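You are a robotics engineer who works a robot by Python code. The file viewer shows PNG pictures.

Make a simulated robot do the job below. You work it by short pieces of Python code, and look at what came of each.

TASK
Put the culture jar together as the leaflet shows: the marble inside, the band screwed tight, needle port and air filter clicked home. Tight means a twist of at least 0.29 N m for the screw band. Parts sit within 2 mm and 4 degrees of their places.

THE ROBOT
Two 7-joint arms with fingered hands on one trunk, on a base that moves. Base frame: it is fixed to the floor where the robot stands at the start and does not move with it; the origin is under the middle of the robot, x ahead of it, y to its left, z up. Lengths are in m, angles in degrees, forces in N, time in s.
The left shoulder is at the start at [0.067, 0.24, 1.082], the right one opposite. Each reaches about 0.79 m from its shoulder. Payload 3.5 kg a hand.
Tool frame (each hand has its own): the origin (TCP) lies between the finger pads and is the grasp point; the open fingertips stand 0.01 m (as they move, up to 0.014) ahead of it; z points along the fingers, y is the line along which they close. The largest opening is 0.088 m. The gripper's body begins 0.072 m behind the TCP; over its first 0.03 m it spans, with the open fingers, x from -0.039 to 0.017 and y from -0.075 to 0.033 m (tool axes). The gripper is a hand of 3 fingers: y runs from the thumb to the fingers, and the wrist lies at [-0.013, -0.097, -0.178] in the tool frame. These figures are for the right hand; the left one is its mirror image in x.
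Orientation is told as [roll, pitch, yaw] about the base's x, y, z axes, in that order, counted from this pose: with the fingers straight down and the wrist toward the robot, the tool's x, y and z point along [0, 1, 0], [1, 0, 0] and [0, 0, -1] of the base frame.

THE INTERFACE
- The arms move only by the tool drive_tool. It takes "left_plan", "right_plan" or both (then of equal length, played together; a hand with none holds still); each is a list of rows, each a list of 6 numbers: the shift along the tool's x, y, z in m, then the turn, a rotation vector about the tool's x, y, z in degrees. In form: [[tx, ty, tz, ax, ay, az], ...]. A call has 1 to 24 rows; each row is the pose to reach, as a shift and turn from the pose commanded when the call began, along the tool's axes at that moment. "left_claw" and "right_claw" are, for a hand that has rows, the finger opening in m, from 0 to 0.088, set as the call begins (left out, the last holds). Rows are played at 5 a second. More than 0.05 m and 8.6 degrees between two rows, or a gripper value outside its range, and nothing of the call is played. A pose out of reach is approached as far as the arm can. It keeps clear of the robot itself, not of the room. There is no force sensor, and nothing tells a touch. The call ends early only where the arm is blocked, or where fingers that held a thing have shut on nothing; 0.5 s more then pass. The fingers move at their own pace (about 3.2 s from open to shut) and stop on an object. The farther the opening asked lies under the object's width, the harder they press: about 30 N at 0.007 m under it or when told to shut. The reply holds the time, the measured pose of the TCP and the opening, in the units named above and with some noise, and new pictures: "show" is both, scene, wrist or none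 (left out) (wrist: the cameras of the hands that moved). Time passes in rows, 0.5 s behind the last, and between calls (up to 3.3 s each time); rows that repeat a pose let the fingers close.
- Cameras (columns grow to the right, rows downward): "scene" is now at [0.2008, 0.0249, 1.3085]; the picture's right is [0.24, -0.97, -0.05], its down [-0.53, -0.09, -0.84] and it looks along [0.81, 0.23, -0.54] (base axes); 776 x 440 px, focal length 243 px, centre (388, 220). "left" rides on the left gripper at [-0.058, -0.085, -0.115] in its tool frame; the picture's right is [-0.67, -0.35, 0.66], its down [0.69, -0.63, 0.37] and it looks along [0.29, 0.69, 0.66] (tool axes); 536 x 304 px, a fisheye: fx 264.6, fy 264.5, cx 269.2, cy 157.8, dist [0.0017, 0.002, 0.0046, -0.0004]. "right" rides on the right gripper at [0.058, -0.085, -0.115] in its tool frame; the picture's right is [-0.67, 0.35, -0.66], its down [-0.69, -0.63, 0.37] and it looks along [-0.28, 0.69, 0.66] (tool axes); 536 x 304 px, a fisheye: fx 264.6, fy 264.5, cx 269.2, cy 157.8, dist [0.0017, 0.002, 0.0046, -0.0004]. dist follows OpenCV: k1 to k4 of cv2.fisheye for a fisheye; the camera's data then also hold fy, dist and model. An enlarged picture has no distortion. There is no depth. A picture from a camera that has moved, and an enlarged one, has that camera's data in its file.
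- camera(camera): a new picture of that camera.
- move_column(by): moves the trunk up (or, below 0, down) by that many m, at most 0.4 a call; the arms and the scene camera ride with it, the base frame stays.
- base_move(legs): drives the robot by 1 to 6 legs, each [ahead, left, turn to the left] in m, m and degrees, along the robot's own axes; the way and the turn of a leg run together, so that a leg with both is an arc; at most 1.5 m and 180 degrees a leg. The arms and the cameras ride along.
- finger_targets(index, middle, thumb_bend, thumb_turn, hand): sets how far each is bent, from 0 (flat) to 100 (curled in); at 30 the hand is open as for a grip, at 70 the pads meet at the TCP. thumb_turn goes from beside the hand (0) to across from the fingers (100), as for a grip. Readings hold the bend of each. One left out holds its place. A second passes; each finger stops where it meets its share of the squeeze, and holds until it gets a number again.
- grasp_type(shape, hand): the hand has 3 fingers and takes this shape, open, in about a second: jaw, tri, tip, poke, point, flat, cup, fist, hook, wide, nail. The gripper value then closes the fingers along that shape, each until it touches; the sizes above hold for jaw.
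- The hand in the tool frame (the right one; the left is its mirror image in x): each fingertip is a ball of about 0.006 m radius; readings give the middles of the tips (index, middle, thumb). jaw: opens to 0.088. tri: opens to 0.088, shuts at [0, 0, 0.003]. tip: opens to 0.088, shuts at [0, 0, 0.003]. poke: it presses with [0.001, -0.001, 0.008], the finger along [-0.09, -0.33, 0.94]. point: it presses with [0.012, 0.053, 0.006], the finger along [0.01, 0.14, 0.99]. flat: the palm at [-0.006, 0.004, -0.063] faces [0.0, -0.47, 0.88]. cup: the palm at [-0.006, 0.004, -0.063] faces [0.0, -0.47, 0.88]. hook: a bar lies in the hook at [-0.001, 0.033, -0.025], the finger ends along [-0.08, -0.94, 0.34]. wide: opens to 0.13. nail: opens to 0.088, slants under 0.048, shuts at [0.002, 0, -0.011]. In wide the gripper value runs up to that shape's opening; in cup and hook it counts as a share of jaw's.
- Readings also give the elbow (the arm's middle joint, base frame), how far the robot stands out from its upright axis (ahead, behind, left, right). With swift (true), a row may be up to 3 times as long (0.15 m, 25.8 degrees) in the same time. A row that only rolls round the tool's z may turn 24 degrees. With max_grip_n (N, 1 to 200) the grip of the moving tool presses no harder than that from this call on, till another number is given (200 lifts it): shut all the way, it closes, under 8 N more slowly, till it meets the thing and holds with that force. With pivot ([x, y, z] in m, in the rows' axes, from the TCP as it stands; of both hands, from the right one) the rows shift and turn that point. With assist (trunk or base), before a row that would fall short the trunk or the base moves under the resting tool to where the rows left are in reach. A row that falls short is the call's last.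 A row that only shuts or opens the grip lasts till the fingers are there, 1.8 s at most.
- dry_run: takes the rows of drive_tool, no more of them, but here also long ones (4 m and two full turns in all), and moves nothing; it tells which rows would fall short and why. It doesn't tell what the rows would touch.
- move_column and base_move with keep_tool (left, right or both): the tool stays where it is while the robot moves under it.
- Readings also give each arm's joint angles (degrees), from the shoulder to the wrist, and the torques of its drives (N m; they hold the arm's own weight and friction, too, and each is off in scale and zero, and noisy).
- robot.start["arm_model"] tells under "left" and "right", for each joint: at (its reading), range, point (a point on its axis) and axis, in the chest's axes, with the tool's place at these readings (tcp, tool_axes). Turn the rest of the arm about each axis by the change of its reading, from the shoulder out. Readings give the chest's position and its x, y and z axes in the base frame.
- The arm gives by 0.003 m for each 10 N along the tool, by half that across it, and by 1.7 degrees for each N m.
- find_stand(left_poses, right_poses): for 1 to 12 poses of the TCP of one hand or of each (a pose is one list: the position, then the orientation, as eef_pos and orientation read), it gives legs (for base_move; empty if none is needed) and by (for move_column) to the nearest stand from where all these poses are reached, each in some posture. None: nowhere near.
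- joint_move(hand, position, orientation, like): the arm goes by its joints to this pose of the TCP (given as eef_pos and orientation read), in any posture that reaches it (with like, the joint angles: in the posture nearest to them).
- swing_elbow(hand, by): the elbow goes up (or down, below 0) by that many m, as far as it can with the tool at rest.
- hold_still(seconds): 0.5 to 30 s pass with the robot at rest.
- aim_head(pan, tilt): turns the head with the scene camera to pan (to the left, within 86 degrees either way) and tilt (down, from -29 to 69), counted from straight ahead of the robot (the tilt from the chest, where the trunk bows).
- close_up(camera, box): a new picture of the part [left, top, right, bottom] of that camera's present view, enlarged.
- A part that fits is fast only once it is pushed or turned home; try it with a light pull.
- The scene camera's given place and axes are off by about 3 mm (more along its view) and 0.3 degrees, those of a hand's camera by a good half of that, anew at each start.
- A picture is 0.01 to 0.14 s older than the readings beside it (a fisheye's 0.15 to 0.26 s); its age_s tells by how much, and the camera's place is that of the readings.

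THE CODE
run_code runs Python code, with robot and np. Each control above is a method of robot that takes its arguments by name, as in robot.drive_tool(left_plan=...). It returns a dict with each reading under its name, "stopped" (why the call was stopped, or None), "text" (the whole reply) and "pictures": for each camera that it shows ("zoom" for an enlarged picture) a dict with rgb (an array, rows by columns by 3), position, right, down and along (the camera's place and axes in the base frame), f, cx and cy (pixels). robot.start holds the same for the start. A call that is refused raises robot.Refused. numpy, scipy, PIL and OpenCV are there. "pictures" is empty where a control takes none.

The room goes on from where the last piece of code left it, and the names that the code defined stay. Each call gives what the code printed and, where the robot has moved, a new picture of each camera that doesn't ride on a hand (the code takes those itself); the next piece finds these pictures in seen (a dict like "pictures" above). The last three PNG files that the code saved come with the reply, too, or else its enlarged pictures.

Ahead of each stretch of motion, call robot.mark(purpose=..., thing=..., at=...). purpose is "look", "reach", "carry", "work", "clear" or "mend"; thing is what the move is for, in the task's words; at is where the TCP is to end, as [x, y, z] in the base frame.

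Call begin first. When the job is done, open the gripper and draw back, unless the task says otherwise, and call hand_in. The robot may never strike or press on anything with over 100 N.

Request:
begin()

```text
The code runs in /workdir/runs/start0.
clock: 0.0
left_eef_pos: [0.3063, 0.3932, 1.2116]
left_orientation: [0.1, 0.0, 0.0]
left_width: 0.0876
left_shape: jaw
left_bend: [30.0, 30.0, 30.0, 97.0]
left_fingertips: [[-0.0048, 0.0488, 0.0015], [0.0083, 0.0497, 0.0036], [0.0003, -0.0499, 0.0009]]
left_joint angles: [-23.2, 100.4, 97.7, 112.1, 162.6, -140.0, 87.8]
left_joint torques: [1.54, 8.64, 3.89, -1.83, -0.18, 0.03, 0.0]
left_elbow: [0.0797, 0.5282, 1.1674]
right_eef_pos: [0.4043, 0.0112, 1.1909]
right_orientation: [-0.1, 0.1, 0.0]
right_width: 0.0873
right_shape: jaw
right_bend: [30.0, 30.0, 30.0, 97.0]
right_fingertips: [[0.0036, 0.0488, 0.0015], [-0.0091, 0.0496, 0.0036], [0.0003, -0.0494, 0.0012]]
right_joint angles: [149.9, 48.8, -81.6, 104.4, -111.3, 109.4, -127.3]
right_joint torques: [8.49, 3.02, 5.06, -4.22, -0.26, -0.25, 0.02]
right_elbow: [0.2774, -0.2868, 1.3404]
trunk travel left (down, up): [-0.167, 0.287]
robot x, y, heading: [-0.0034, 0.0012, 0.0]
stands out: [0.469, 0.231, 0.599, 0.335]
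chest position: [0.0389, 0.0015, 1.0852]
chest axes: [[0.9758, -0.0003, -0.2186], [0.0, 1.0, -0.0015], [0.2186, 0.0014, 0.9758]]
head pan, tilt: [14.3, 20.2]
at 0 s; pictures: scene
```

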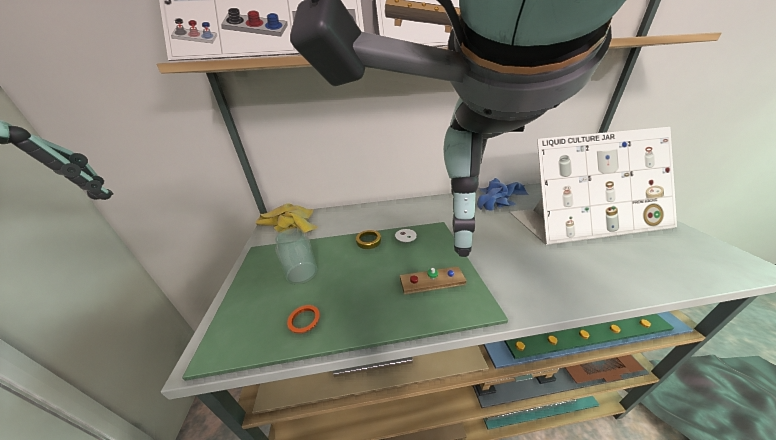

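```python
from PIL import Image
def save(p,name):
    Image.fromarray(p['rgb']).save(name)
print(robot.start.keys())
r=robot.close_up(camera='scene',box=[530,120,690,250])
z=r['pictures']['zoom']; print({k:v for k,v in z.items() if k!='rgb'}, z['rgb'].shape)
save(z,'leaf.png')
r=robot.close_up(camera='scene',box=[260,210,490,345])
save(r['pictures']['zoom'],'parts.png')
print(robot.start['arm_model'])
```

```text
dict_keys(['stopped', 'text', 'clock', 'left_eef_pos', 'left_orientation', 'left_width', 'left_shape', 'left_bend', 'left_fingertips', 'left_joint angles', 'left_joint torques', 'left_elbow', 'right_eef_pos', 'right_orientation', 'right_width', 'right_shape', 'right_bend', 'right_fingertips', 'right_joint angles', 'right_joint torques', 'right_elbow', 'trunk travel left (down, up)', 'robot x, y, heading', 'stands out', 'chest position', 'chest axes', 'head pan, tilt', 'pictures', 'arm_model'])
{'position': array([0.2008, 0.0249, 1.3085]), 'right': array([ 0.2413, -0.969 , -0.0526]), 'down': array([-0.5312, -0.0865, -0.8428]), 'along': array([ 0.8122,  0.2313, -0.5356]), 'f': 822.4, 'cx': -363.4, 'cy': 338.5, 'age_s': 0.107} (440, 776, 3)
{'left': {'at': [-23.17, 100.41, 97.74, 112.1, 162.65, -140.04, 87.79], 'range': [[-66.0, 170.0], [-23.0, 147.0], [-147.0, 147.0], [2.0, 144.0], [-164.0, 164.0], [-164.0, 164.0], [-172.0, 172.0]], 'point': [[0.037, 0.1714, 0.001], [0.0292, 0.2383, 0.0026], [0.0249, 0.3269, 0.0199], [0.0225, 0.5286, 0.0876], [0.0478, 0.5046, 0.1769], [0.0983, 0.4018, 0.334], [0.1403, 0.4019, 0.2985]], 'axis': [[0.001, -0.9549, -0.2969], [0.9202, 0.1171, -0.3735], [0.0472, -0.9804, -0.191], [0.9642, 0.0947, -0.2478], [-0.2596, 0.5287, -0.8081], [-0.9408, -0.0317, -0.3374], [-0.7633, -0.0012, 0.6461]], 'slides': [False, False, False, False, False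, False, False], 'tcp': [0.232, 0.3895, 0.1819], 'tool_axes': [[0.0008, 1.0, 0.0028], [0.9753, -0.0014, 0.2208], [0.2208, 0.0026, -0.9753]]}, 'right': {'at': [149.93, 48.84, -81.63, 104.44, -111.3, 109.4, -127.33], 'range': [[-66.0, 170.0], [-23.0, 147.0], [-147.0, 147.0], [2.0, 144.0], [-164.0, 164.0], [-164.0, 164.0], [-172.0, 172.0]], 'point': [[0.0371, -0.1746, 0.0005], [0.0471, -0.2311, 0.0359], [0.0854, -0.2568, 0.1136], [0.1787, -0.2891, 0.302], [0.1937, -0.1988, 0.3306], [0.1982, -0.0045, 0.3363], [0.2401, -0.0044, 0.3007]], 'axis': [[-0.0004, -0.9558, 0.2942], [0.8667, -0.1471, -0.4767], [0.4244, -0.2848, 0.8595], [-0.8956, 0.0077, 0.4448], [0.0232, 0.9993, 0.0294], [-0.0651, 0.527, -0.8474], [0.7623, 0.0025, -0.6472]], 'slides': [False, False, False, False, False, False, False], 'tcp': [0.3317, 0.0087, 0.1841], 'tool_axes': [[-0.0013, 1.0, 0.0023], [0.9757, 0.0007, 0.2193], [0.2193, 0.0026, -0.9757]]}}
at 0 s; pictures: leaf.png, parts.png
```

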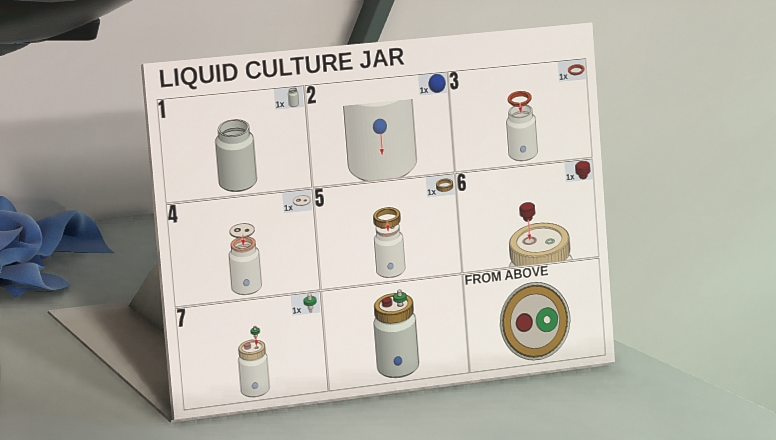

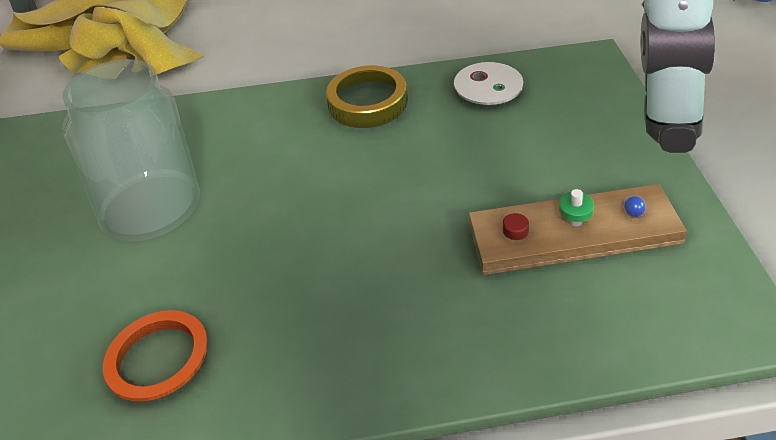

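```python
def zoom(box,name,cam='scene'):
    r=robot.close_up(camera=cam,box=box)
    z=r['pictures']['zoom']; save(z,name); return z
a=zoom([540,138,680,182],'l1.png')
a=zoom([540,168,680,214],'l2.png')
a=zoom([540,196,680,244],'l3.png')
```

```text
at 0 s; pictures: l1.png, l2.png, l3.png
```

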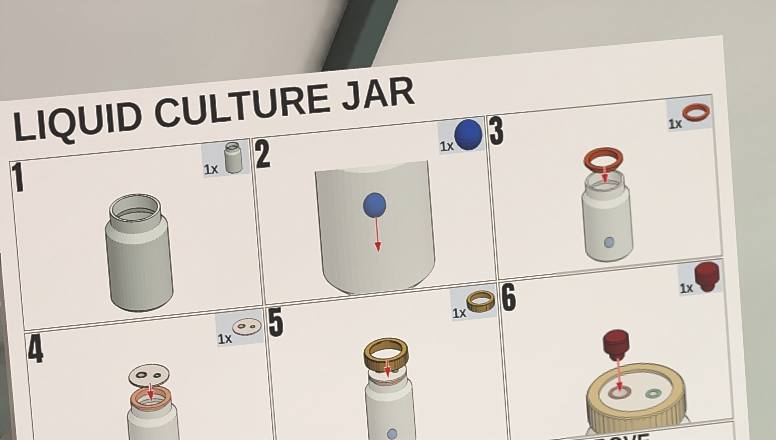

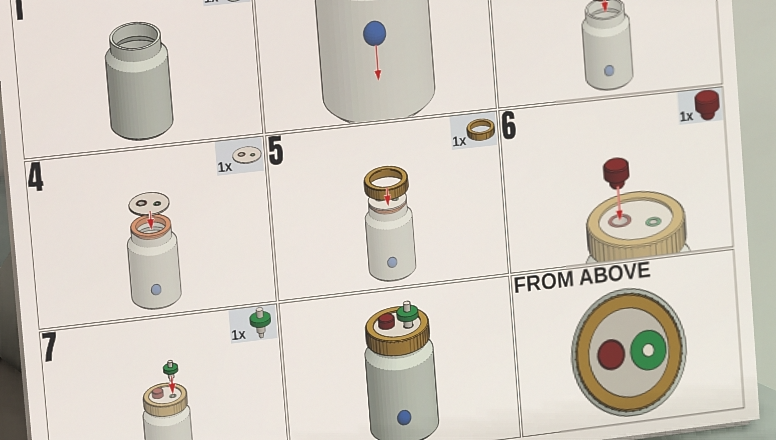

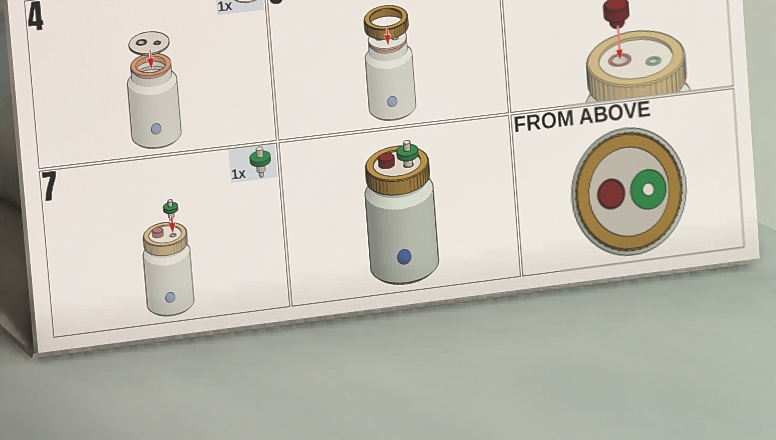

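```python
Z={}
Z['jar']=zoom([250,220,340,290],'z1.png')
Z['bl']=zoom([350,220,425,255],'z2.png')
Z['rack']=zoom([395,258,470,298],'z3.png')
for k in Z: print(k,{a:b for a,b in Z[k].items() if a in('f','cx','cy')})
```

```text
jar {'f': 1527.3, 'cx': 972.6, 'cy': 0.0}
bl {'f': 2514.0, 'cx': 393.2, 'cy': 38.9}
rack {'f': 2514.0, 'cx': -72.4, 'cy': -380.1}
at 0 s; pictures: z1.png, z2.png, z3.png
```

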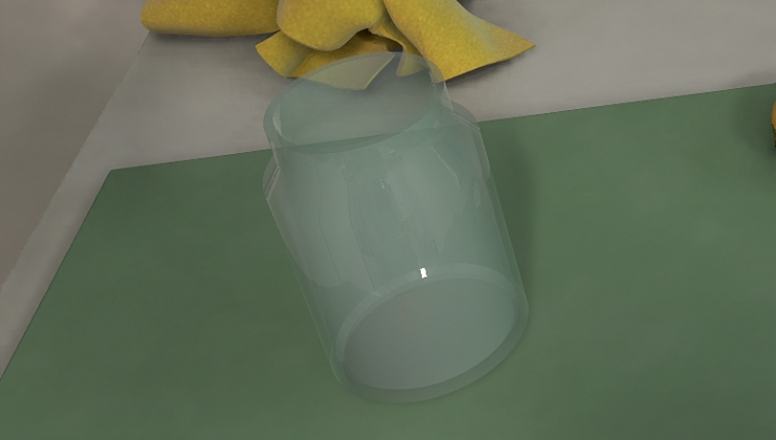

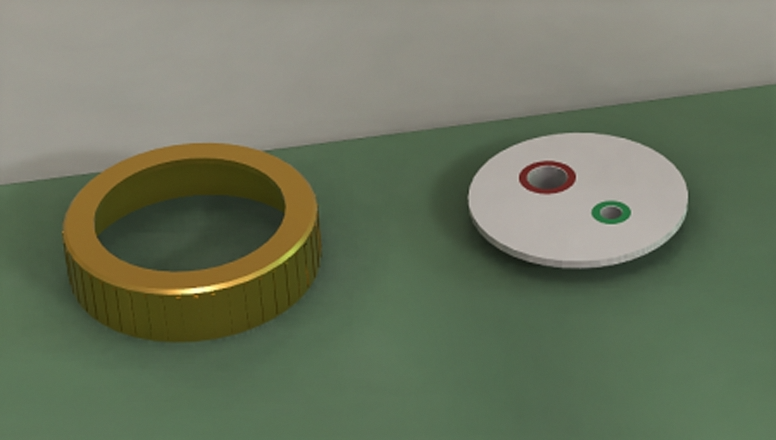

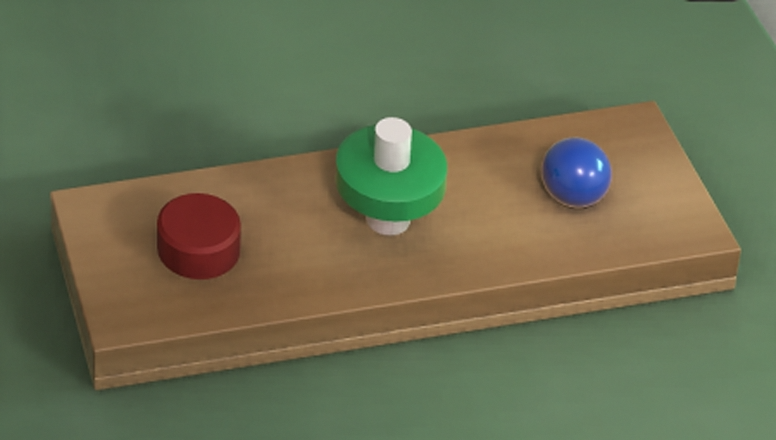

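```python
Z['gask']=zoom([270,298,340,340],'z1.png')
L0=robot.camera(camera='left')['pictures']['left']; save(L0,'z2.png')
R0=robot.camera(camera='right')['pictures']['right']; save(R0,'z3.png')
print({k:v for k,v in L0.items() if k!='rgb'})
print({k:v for k,v in R0.items() if k!='rgb'})
```

```text
{'position': array([0.2222, 0.3349, 1.3253]), 'right': array([-0.3508, -0.6696, -0.6546]), 'down': array([-0.6283,  0.6867, -0.3657]), 'along': array([ 0.6944,  0.2831, -0.6615]), 'f': 264.6, 'cx': 269.2, 'cy': 157.8, 'fy': 264.5, 'dist': array([ 0.0017,  0.002 ,  0.0046, -0.0004]), 'model': 'fisheye', 'age_s': 0.176}
{'position': array([0.3208, 0.0688, 1.3064]), 'right': array([ 0.3497, -0.6694,  0.6555]), 'down': array([-0.6289, -0.6863, -0.3653]), 'along': array([ 0.6944, -0.2846, -0.661 ]), 'f': 264.6, 'cx': 269.2, 'cy': 157.8, 'fy': 264.5, 'dist': array([ 0.0017,  0.002 ,  0.0046, -0.0004]), 'model': 'fisheye', 'age_s': 0.177}
at 0 s; pictures: z1.png, z2.png, z3.png
```

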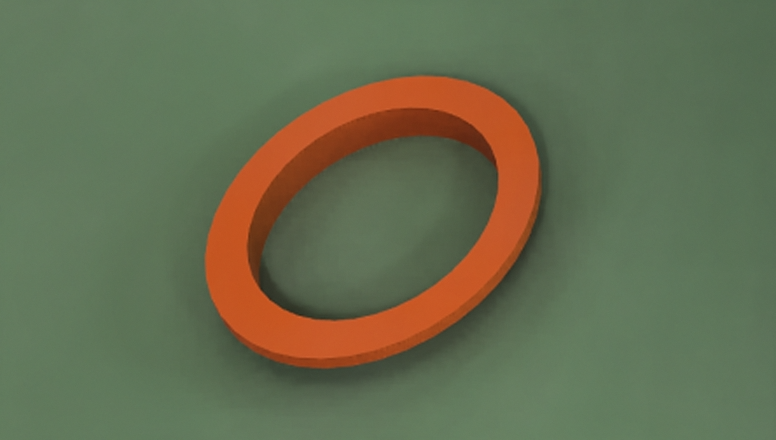

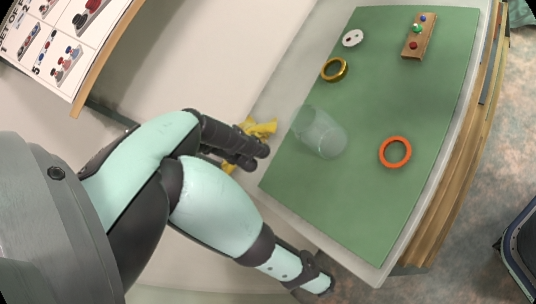

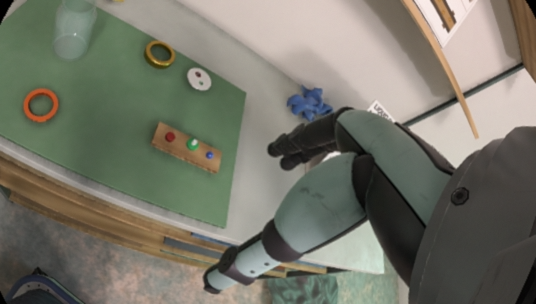

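```python
import cv2
from scipy.spatial.transform import Rotation as Rot
from scipy.optimize import least_squares
def ray(p,u,v):
    if p.get('model')=='fisheye':
        K=np.array([[p['f'],0,p['cx']],[0,p['fy'],p['cy']],[0,0,1.]])
        x,y=cv2.fisheye.undistortPoints(np.array([[[u,v]]],float),K,np.array(p['dist'],float))[0,0]
    else:
        x=(u-p['cx'])/p['f']; y=(v-p['cy'])/p['f']
    d=np.array(p['along'])+x*np.array(p['right'])+y*np.array(p['down'])
    return np.array(p['position']),d/np.linalg.norm(d)
def proj(p,P):
    P=np.atleast_2d(P)-np.array(p['position'])
    Rm=np.array([p['right'],p['down'],p['along']]); Q=P@Rm.T
    if p.get('model')=='fisheye':
        K=np.array([[p['f'],0,p['cx']],[0,p['fy'],p['cy']],[0,0,1.]])
        return cv2.fisheye.distortPoints((Q[:,:2]/Q[:,2:]).reshape(-1,1,2),K,np.array(p['dist'],float)).reshape(-1,2)
    return np.c_[p['cx']+p['f']*Q[:,0]/Q[:,2],p['cy']+p['f']*Q[:,1]/Q[:,2]]
def tri(obs):
    A=np.zeros((3,3));b=np.zeros(3);rs=[]
    for p,u,v in obs:
        o,d=ray(p,u,v);M=np.eye(3)-np.outer(d,d);A+=M;b+=M@o;rs.append((o,M))
    X=np.linalg.solve(A,b)
    return X,[float(np.linalg.norm(M@(X-o))) for o,M in rs]
def onz(p,u,v,z):
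    o,d=ray(p,u,v);return o+d*(z-o[2])/d[2]
np.set_printoptions(precision=4,suppress=True,linewidth=150)
Z['Lrack']=zoom([385,5,455,65],'z1.png','left')
Z['Rrack']=zoom([145,118,235,178],'z2.png','right')
Z['Lg']=zoom([365,130,425,175],'z3.png','left')
print({k:v for k,v in Z['Lrack'].items() if k!='rgb'})
```

```text
{'position': array([0.2222, 0.3349, 1.3253]), 'right': array([-0.3508, -0.6696, -0.6546]), 'down': array([-0.6283,  0.6867, -0.3657]), 'along': array([ 0.6944,  0.2831, -0.6615]), 'f': 1087.8, 'cx': -533.0, 'cy': 921.0, 'age_s': 0.176}
at 0 s; pictures: z1.png, z2.png, z3.png
```

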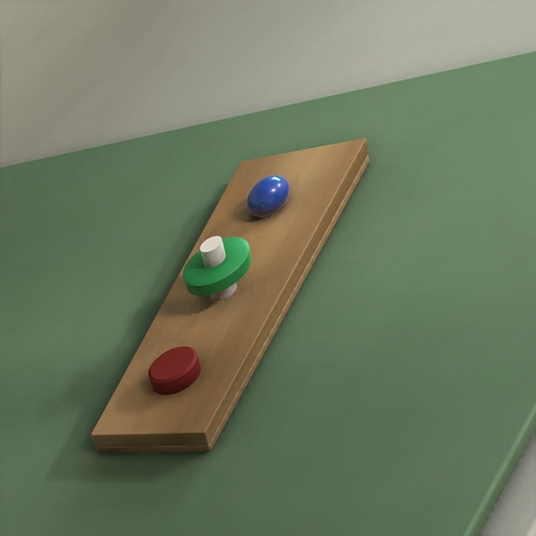

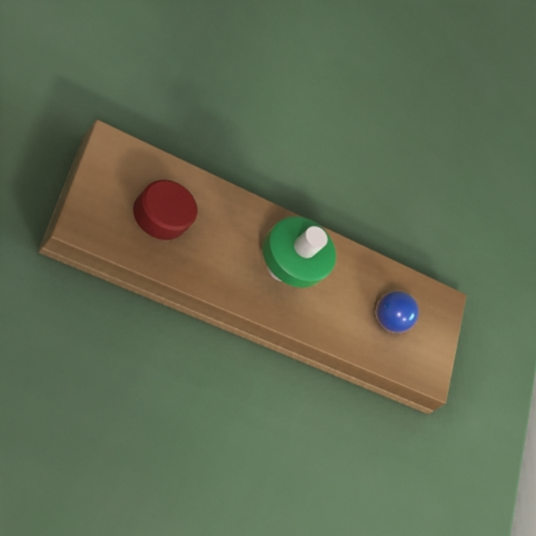

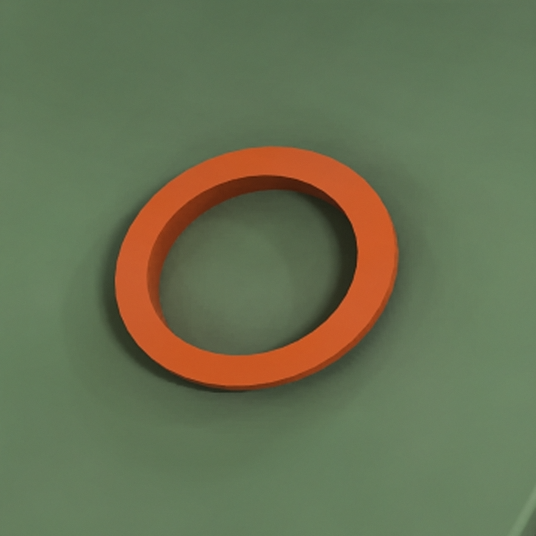

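```python
S,L,R=Z['rack'],Z['Lrack'],Z['Rrack']
pts={'marble':[(577,172.5),(268.5,195.5),(398,312)],
'filtertop':[(393,130),(211,244.5),(316,237.5)],
'porttop':[(198.5,222),(174,365),(170,205)],
'c_nl':[(95,350),(206,433),(50,238)],
'c_fl':[(52,192),(92,435),(97,121)],
'c_fr':[(655,102),(241,161),(466,296)],
'c_nr':[(740,248),(366,139),(447,402)],
'c_nl_b':[(96,389),(209,451),(40,252)],
'c_nr_b':[(736,288),(369,160),(431,414)],
}
for k,v in pts.items():
    print(k,*tri([(c,*u) for c,u in zip((S,L,R),v)]), tri([(c,*u) for c,u in zip((L,R),v[1:])])[0])
Z['Rg']=zoom([15,80,70,130],'z1.png','right')
Z['Rbl']=zoom([135,30,220,100],'z2.png','right')
Z['Lbl']=zoom([312,22,372,88],'z3.png','left')
```

```text
marble [0.6491 0.002  0.8762] [0.0016720044465041147, 0.0006028627513160888, 0.0017903539287525195] [0.6496 0.0018 0.8769]
filtertop [0.6314 0.0441 0.8986] [0.0014730498810575784, 0.0005066140866194552, 0.0015618601954453357] [0.6319 0.0438 0.8991]
porttop [0.6136 0.0858 0.8789] [0.0014357233488455053, 0.0008217174465131063, 0.0019159087076586815] [0.6143 0.0854 0.879 ]
c_nl [0.579  0.1037 0.8705] [0.0012848663411624854, 0.0006611589504383156, 0.0016123710812047287] [0.5795 0.1034 0.8707]
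c_fl [0.6252 0.1227 0.8701] [0.001664247227530191, 0.0005400614587040162, 0.0017339715293944776] [0.6261 0.1223 0.8703]
c_fr [ 0.6836 -0.0161  0.8699] [0.001713382470822577, 0.0005304507769366527, 0.0014433768233487168] [ 0.6838 -0.0161  0.8709]
c_nr [ 0.6385 -0.0353  0.8695] [0.0015053260378122258, 0.000977801433134037, 0.002127985909277082] [ 0.6391 -0.0357  0.8699]
c_nl_b [0.5804 0.1036 0.8569] [0.001941966636803765, 0.0005894295267887864, 0.001817281261306526] [0.5813 0.1032 0.8573]
c_nr_b [ 0.6385 -0.0359  0.8571] [0.001888925287608519, 0.000649259990611419, 0.001899625678378001] [ 0.639  -0.0361  0.8579]
at 0 s; pictures: z1.png, z2.png, z3.png
```

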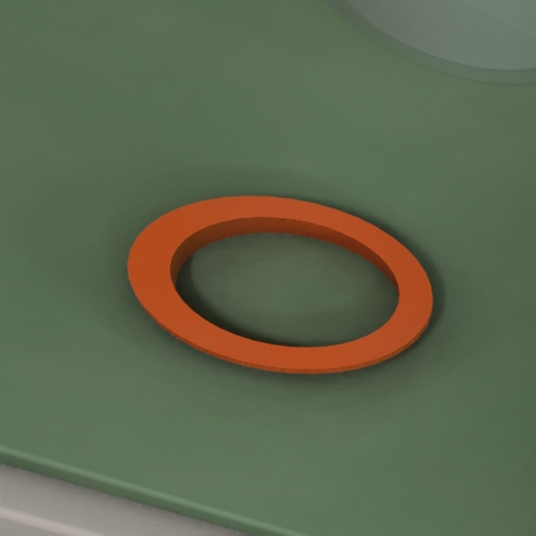

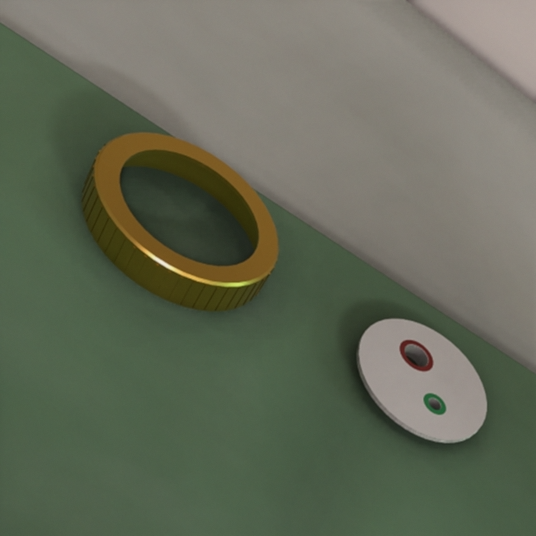

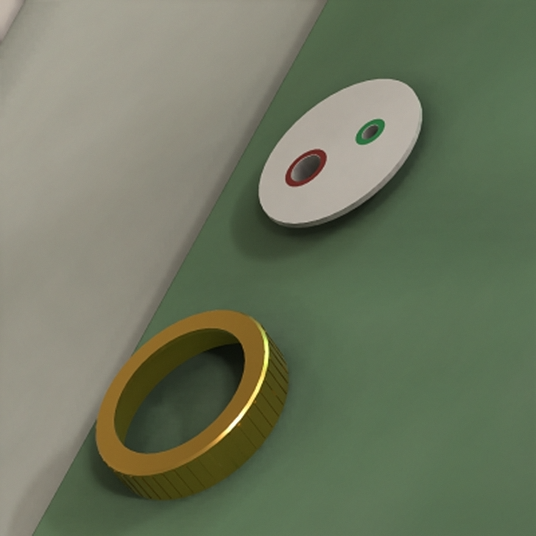

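```python
Z['Ljar']=zoom([285,98,355,165],'z1.png','left')
Z['Rjar']=zoom([40,0,110,66],'z2.png','right')
Z['jar2']=zoom([262,220,332,286],'z3.png')
def enh(p,name,g=None):
    a=p['rgb'].astype(float)
    lo,hi=np.percentile(a,1),np.percentile(a,99)
    Image.fromarray(np.clip((a-lo)/(hi-lo)*255,0,255).astype(np.uint8)).resize((a.shape[1]*2,a.shape[0]*2),Image.BICUBIC).save(name)
enh(Z['Ljar'],'z1.png');enh(Z['Rjar'],'z2.png');enh(Z['jar2'],'z3.png')
```

```text
at 0 s; pictures: z1.png, z2.png, z3.png
```

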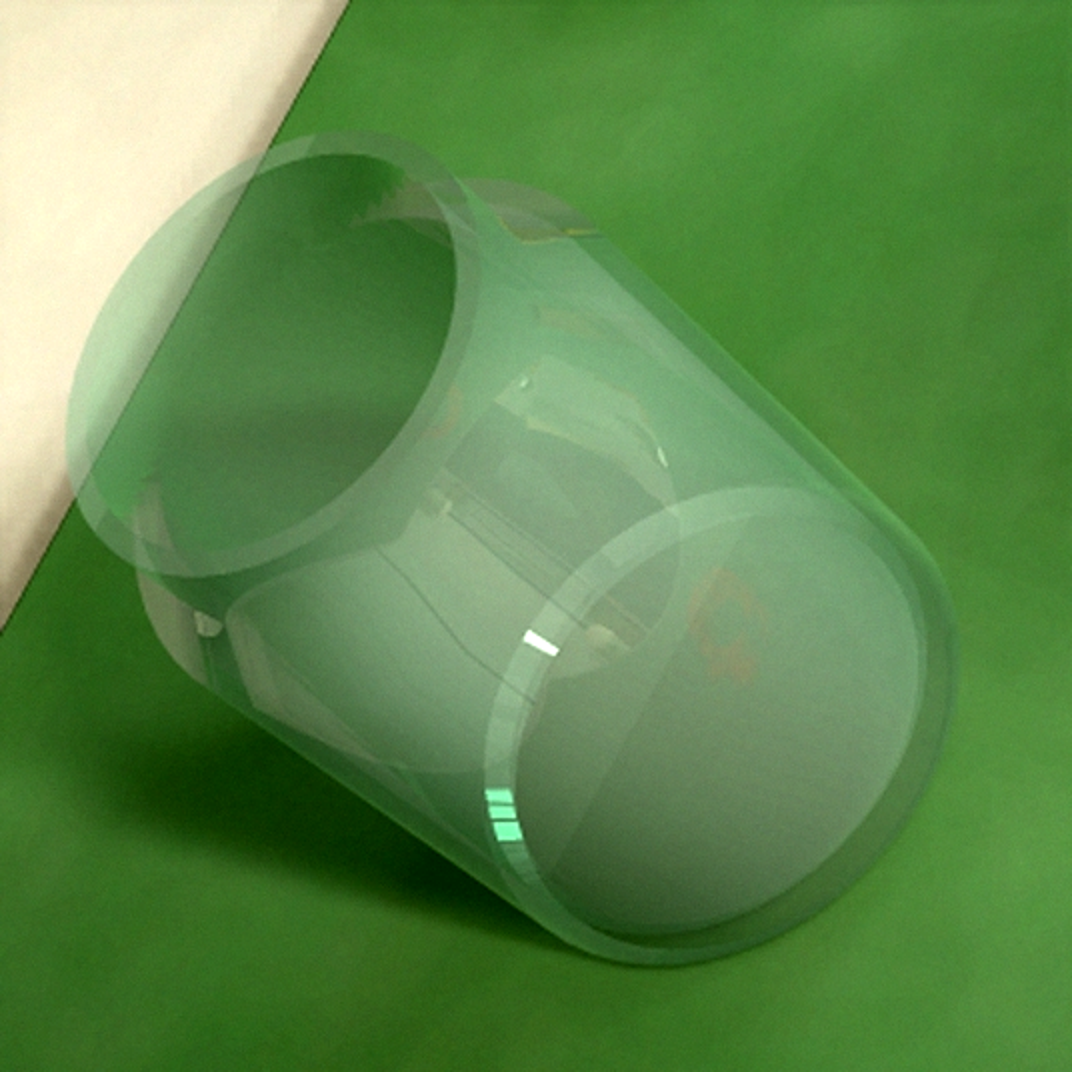

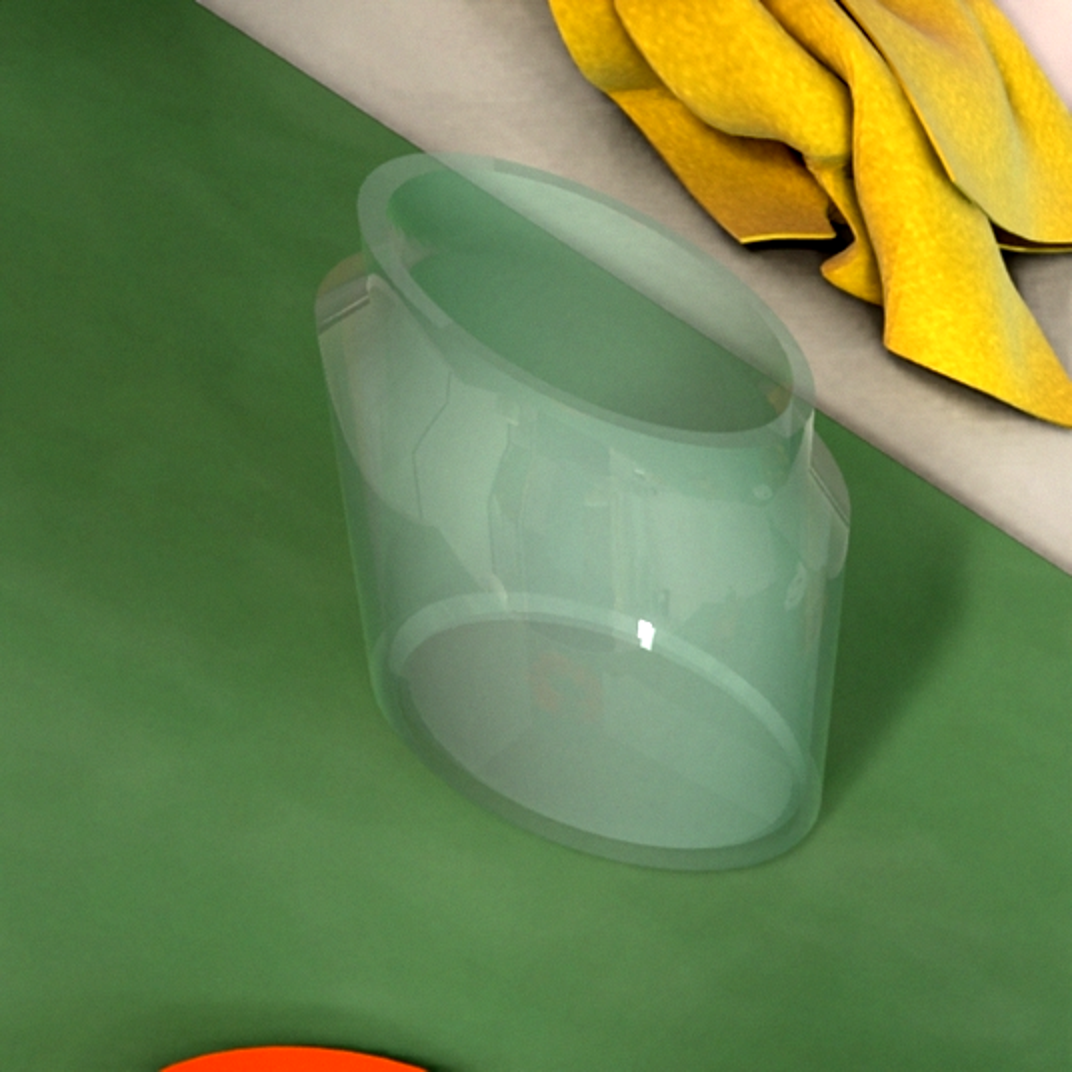

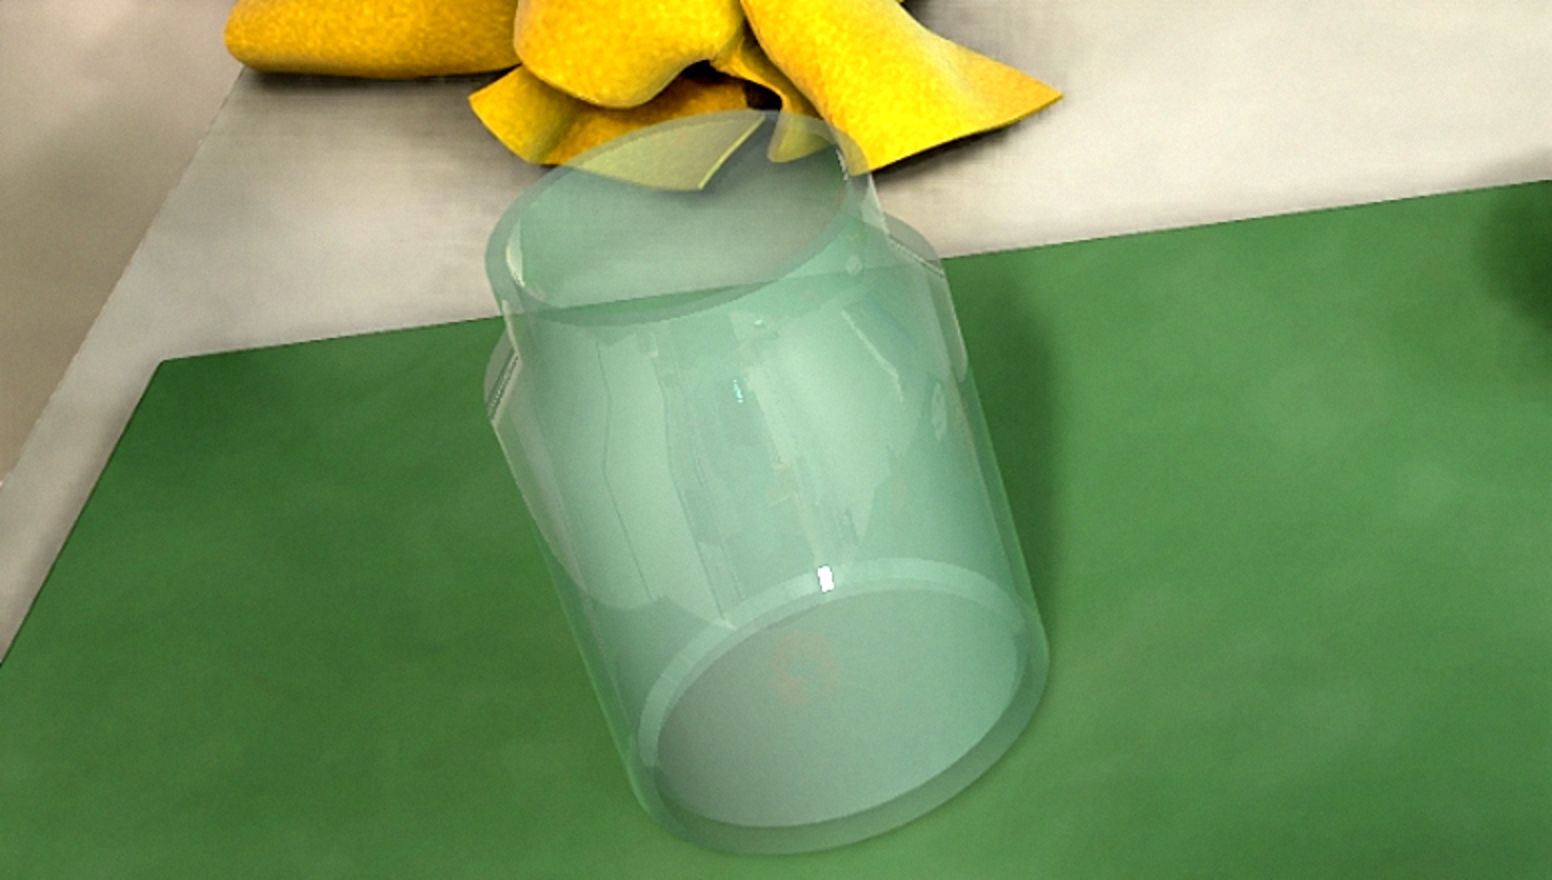

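```python
from scipy.ndimage import map_coordinates, gaussian_filter
def fitcirc(obs,x0,fixz=None):
    def res(x):
        out=[]
        zz=x[2] if fixz is None else fixz
        for p,P in obs:
            for u,v in P:
                X=onz(p,u,v,zz); out.append(np.hypot(X[0]-x[0],X[1]-x[1])-x[3])
        return np.array(out)*1000
    s=least_squares(res,x0,loss='soft_l1',f_scale=0.5)
    if fixz is not None: s.x[2]=fixz
    return s.x,np.sqrt(np.mean(res(s.x)**2))
h=lambda P:[(u/2-.25,v/2-.25) for u,v in P]
rimL=h([(350,130),(260,155),(160,235),(90,340),(66,440),(80,510),(130,562),(200,576),(300,545),(400,465),(465,355),(481,270),(465,190),(420,148)])
rimR=h([(358,205),(385,165),(440,153),(550,175),(700,250),(790,335),(815,400),(780,438),(710,446),(600,420),(480,360),(385,272)])
rimS=h([(485,262),(510,205),(560,167),(660,123),(760,110),(830,124),(868,170),(840,235),(750,295),(620,325),(530,315)])
print('rim',fitcirc([(Z['Ljar'],rimL),(Z['Rjar'],rimR),(Z['jar2'],rimS)],[.6,.4,.96,.03]))
print('rim LR',fitcirc([(Z['Ljar'],rimL),(Z['Rjar'],rimR)],[.6,.4,.96,.03]))
rimiL=h([(350,153),(255,178),(425,185),(457,270),(435,370),(370,465),(290,525),(200,549),(130,525)])
rimiR=h([(387,208),(440,170),(410,275),(500,352),(600,405),(720,432),(793,385),(770,325)])
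print('rim in',fitcirc([(Z['Ljar'],rimiL),(Z['Rjar'],rimiR)],[.6,.4,.96,.03]))
bL=h([(958,660),(935,770),(870,870),(780,940),(660,966),(590,950)])
bR=h([(390,730),(460,795),(560,848),(690,870),(780,852),(815,820)])
bS=h([(660,822),(720,850),(790,854),(900,828),(1000,760),(1045,690)])
print('bot',fitcirc([(Z['Ljar'],bL),(Z['Rjar'],bR),(Z['jar2'],bS)],[.6,.4,.86,.03]))
def circ(c,n=72,a0=0,a1=360):
    t=np.radians(np.linspace(a0,a1,n,endpoint=False));return np.c_[c[0]+c[3]*np.cos(t),c[1]+c[3]*np.sin(t),np.full(n,c[2])]
def refine(p,P,w=3,mincon=4):
    # P ordered closed curve px; snap to strongest edge along normal
    img=gaussian_filter(p['rgb'].astype(float),(0.8,0.8,0)); out=[]
    T=np.gradient(P,axis=0);N=np.c_[T[:,1],-T[:,0]];N/=np.linalg.norm(N,axis=1)[:,None]
    s=np.arange(-w,w+.01,.25)
    for q,n in zip(P,N):
        xy=q+s[:,None]*n
        if xy.min()<1 or xy[:,0].max()>img.shape[1]-2 or xy[:,1].max()>img.shape[0]-2: continue
        pr=np.array([map_coordinates(img[...,k],[xy[:,1],xy[:,0]],order=1) for k in range(3)])
        g=np.linalg.norm(np.gradient(pr,.25,axis=1),axis=0);g=gaussian_filter(g,2);i=g.argmax()
        if g[i]>mincon and 0<i<len(s)-1: out.append(xy[i])
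    return np.array(out)
def ell(P,n=72):
    (cx,cy),(a,b),ang=cv2.fitEllipse(np.array(P,np.float32));t=np.linspace(0,2*np.pi,n,endpoint=False);A=np.radians(ang)
    x=a/2*np.cos(t);y=b/2*np.sin(t)
    return np.c_[cx+x*np.cos(A)-y*np.sin(A),cy+x*np.sin(A)+y*np.cos(A)]
C={}
C['g_out']=[(Z['gask'],[(205,262),(240,175),(330,100),(425,75),(510,105),(540,170),(510,250),(420,330),(310,358),(230,325)]),
 (Z['Lg'],[(115,280),(140,215),(200,165),(280,146),(360,178),(395,250),(370,320),(300,372),(230,386),(150,355)]),
 (Z['Rg'],[(128,260),(160,215),(250,195),(350,215),(415,258),(432,298),(400,348),(310,369),(210,348),(145,302)])]
C['g_in']=[(Z['gask'],[(247,250),(275,180),(340,127),(415,108),(475,128),(499,175),(475,240),(405,298),(325,320),(265,297)]),
 (Z['Lg'],[(147,277),(168,225),(215,188),(275,176),(330,198),(357,250),(340,305),(290,345),(235,355),(172,330)]),
 (Z['Rg'],[(171,268),(195,232),(260,217),(330,232),(383,265),(399,297),(375,332),(305,347),(230,331),(184,298)])]
C['lid']=[(Z['bl'],[(468,198),(500,152),(578,132),(655,152),(688,196),(660,238),(580,260),(500,242)]),
 (Z['Lbl'],[(259,190),(280,140),(330,95),(385,79),(420,100),(410,150),(360,200),(295,223)]),
 (Z['Rbl'],[(358,352),(372,325),(400,319),(450,342),(482,385),(485,418),(450,441),(405,425),(372,390)])]
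C['b_in']=[(Z['bl'],[(95,218),(120,180),(195,158),(260,172),(286,208),(260,248),(185,271),(120,256)]),
 (Z['Lbl'],[(114,422),(130,382),(175,340),(215,328),(243,350),(232,395),(190,437),(145,453)]),
 (Z['Rbl'],[(121,178),(135,153),(160,149),(210,170),(248,210),(258,242),(225,266),(180,254),(138,218)])]
C['red']=[(Z['bl'],[(519,177),(528,165),(548,160),(568,165),(576,177),(567,189),(547,194),(527,189)]),
 (Z['Lbl'],[(285,177),(294,159),(317,149),(327,157),(318,176),(296,186)]),
 (Z['Rbl'],[(400,349),(410,340),(427,347),(434,362),(424,371),(407,364)])]
C['grn']=[(Z['bl'],[(592,212),(598,203),(611,200),(625,204),(631,212),(624,221),(611,224),(597,220)]),
 (Z['Lbl'],[(355,138),(362,125),(377,119),(384,125),(378,138),(363,145)]),
 (Z['Rbl'],[(423,400),(430,393),(442,398),(447,409),(440,415),(428,410)])]
E={}
for k,v in C.items():
    E[k]=[(p,refine(p,ell(P),2.5)) for p,P in v]
    X=onz(v[0][0],*np.mean(v[0][1],0),.865)
    print(k,[len(e[1]) for e in E[k]],fitcirc(E[k],[*X,.02]),'LR',fitcirc(E[k][1:],[*X,.02]))
E['rim']=[(Z['jar2'],refine(Z['jar2'],ell(rimS),2,1.5)),(Z['Ljar'],refine(Z['Ljar'],ell(rimL),2,1.5)),(Z['Rjar'],refine(Z['Rjar'],ell(rimR),2,1.5))]
print(fitcirc(E['rim'],[.6,.4,.96,.03]))
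```

```text
rim (array([0.5952, 0.3803, 0.98  , 0.0325]), np.float64(1.2113031192478758))
rim LR (array([0.5961, 0.3804, 0.9798, 0.0326]), np.float64(0.7218242499019406))
rim in (array([0.5967, 0.3804, 0.9799, 0.0292]), np.float64(0.8266025559770767))
bot (array([0.5957, 0.3814, 0.8575, 0.0391]), np.float64(1.1863133462269764))
g_out [65, 67, 52] (array([0.4678, 0.2989, 0.867 , 0.0327]), np.float64(1.3275462144533856)) LR (array([0.469 , 0.2989, 0.8663, 0.0328]), np.float64(0.8204050960699104))
g_in [50, 53, 49] (array([0.4671, 0.2989, 0.8679, 0.0243]), np.float64(1.2982760601758694)) LR (array([0.4689, 0.2989, 0.8668, 0.0246]), np.float64(0.7609434592367662))
lid [69, 64, 65] (array([0.8006, 0.1401, 0.8653, 0.033 ]), np.float64(1.6182694286233301)) LR (array([0.8023, 0.1399, 0.865 , 0.0328]), np.float64(1.0284837183800406))
b_in [63, 53, 51] (array([0.7592, 0.2477, 0.8751, 0.0279]), np.float64(1.449993982024812)) LR (array([0.7603, 0.2477, 0.8755, 0.0281]), np.float64(0.6275301541153692))
red [72, 69, 71] (array([0.8082, 0.1507, 0.8655, 0.0086]), np.float64(1.6599191122155557)) LR (array([0.8094, 0.1507, 0.8654, 0.0085]), np.float64(0.7936833387563939))
grn [72, 72, 72] (array([0.7939, 0.1287, 0.8655, 0.0059]), np.float64(1.585654028526638)) LR (array([0.795 , 0.1287, 0.8653, 0.0058]), np.float64(0.8046048482606154))
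(array([0.5957, 0.3806, 0.9799, 0.0327]), np.float64(1.3740583070988066))
at 0 s; pictures: none, as the robot has not moved
```

```python
S0=robot.start['pictures']['scene']
def big(p,name,s=2):
    a=p['rgb'];Image.fromarray(a).resize((a.shape[1]*s,a.shape[0]*s),Image.BICUBIC).save(name)
big(S0,'z1.png');big(L0,'z2.png',3);big(R0,'z3.png',3)
for n,(u,v) in {'mat nl':(184,377),'mat nr':(508,320),'mat fr':(443,222),'mat fl':(251,247)}.items(): print(n,onz(S0,u,v,.857))
for n,(u,v) in {'t nl':(162,392),'t nr':(770,283),'t back':(340,205)}.items(): print(n,onz(S0,u,v,.852))
```

```text
mat nl [0.3169 0.4559 0.857 ]
mat nr [ 0.5551 -0.1157  0.857 ]
mat fr [0.9031 0.0341 0.857 ]
mat fl [0.6655 0.6032 0.857 ]
t nl [0.2901 0.4764 0.852 ]
t nr [ 0.7757 -0.6922  0.852 ]
t back [0.97   0.4379 0.852 ]
at 0 s; pictures: z1.png, z2.png, z3.png
```

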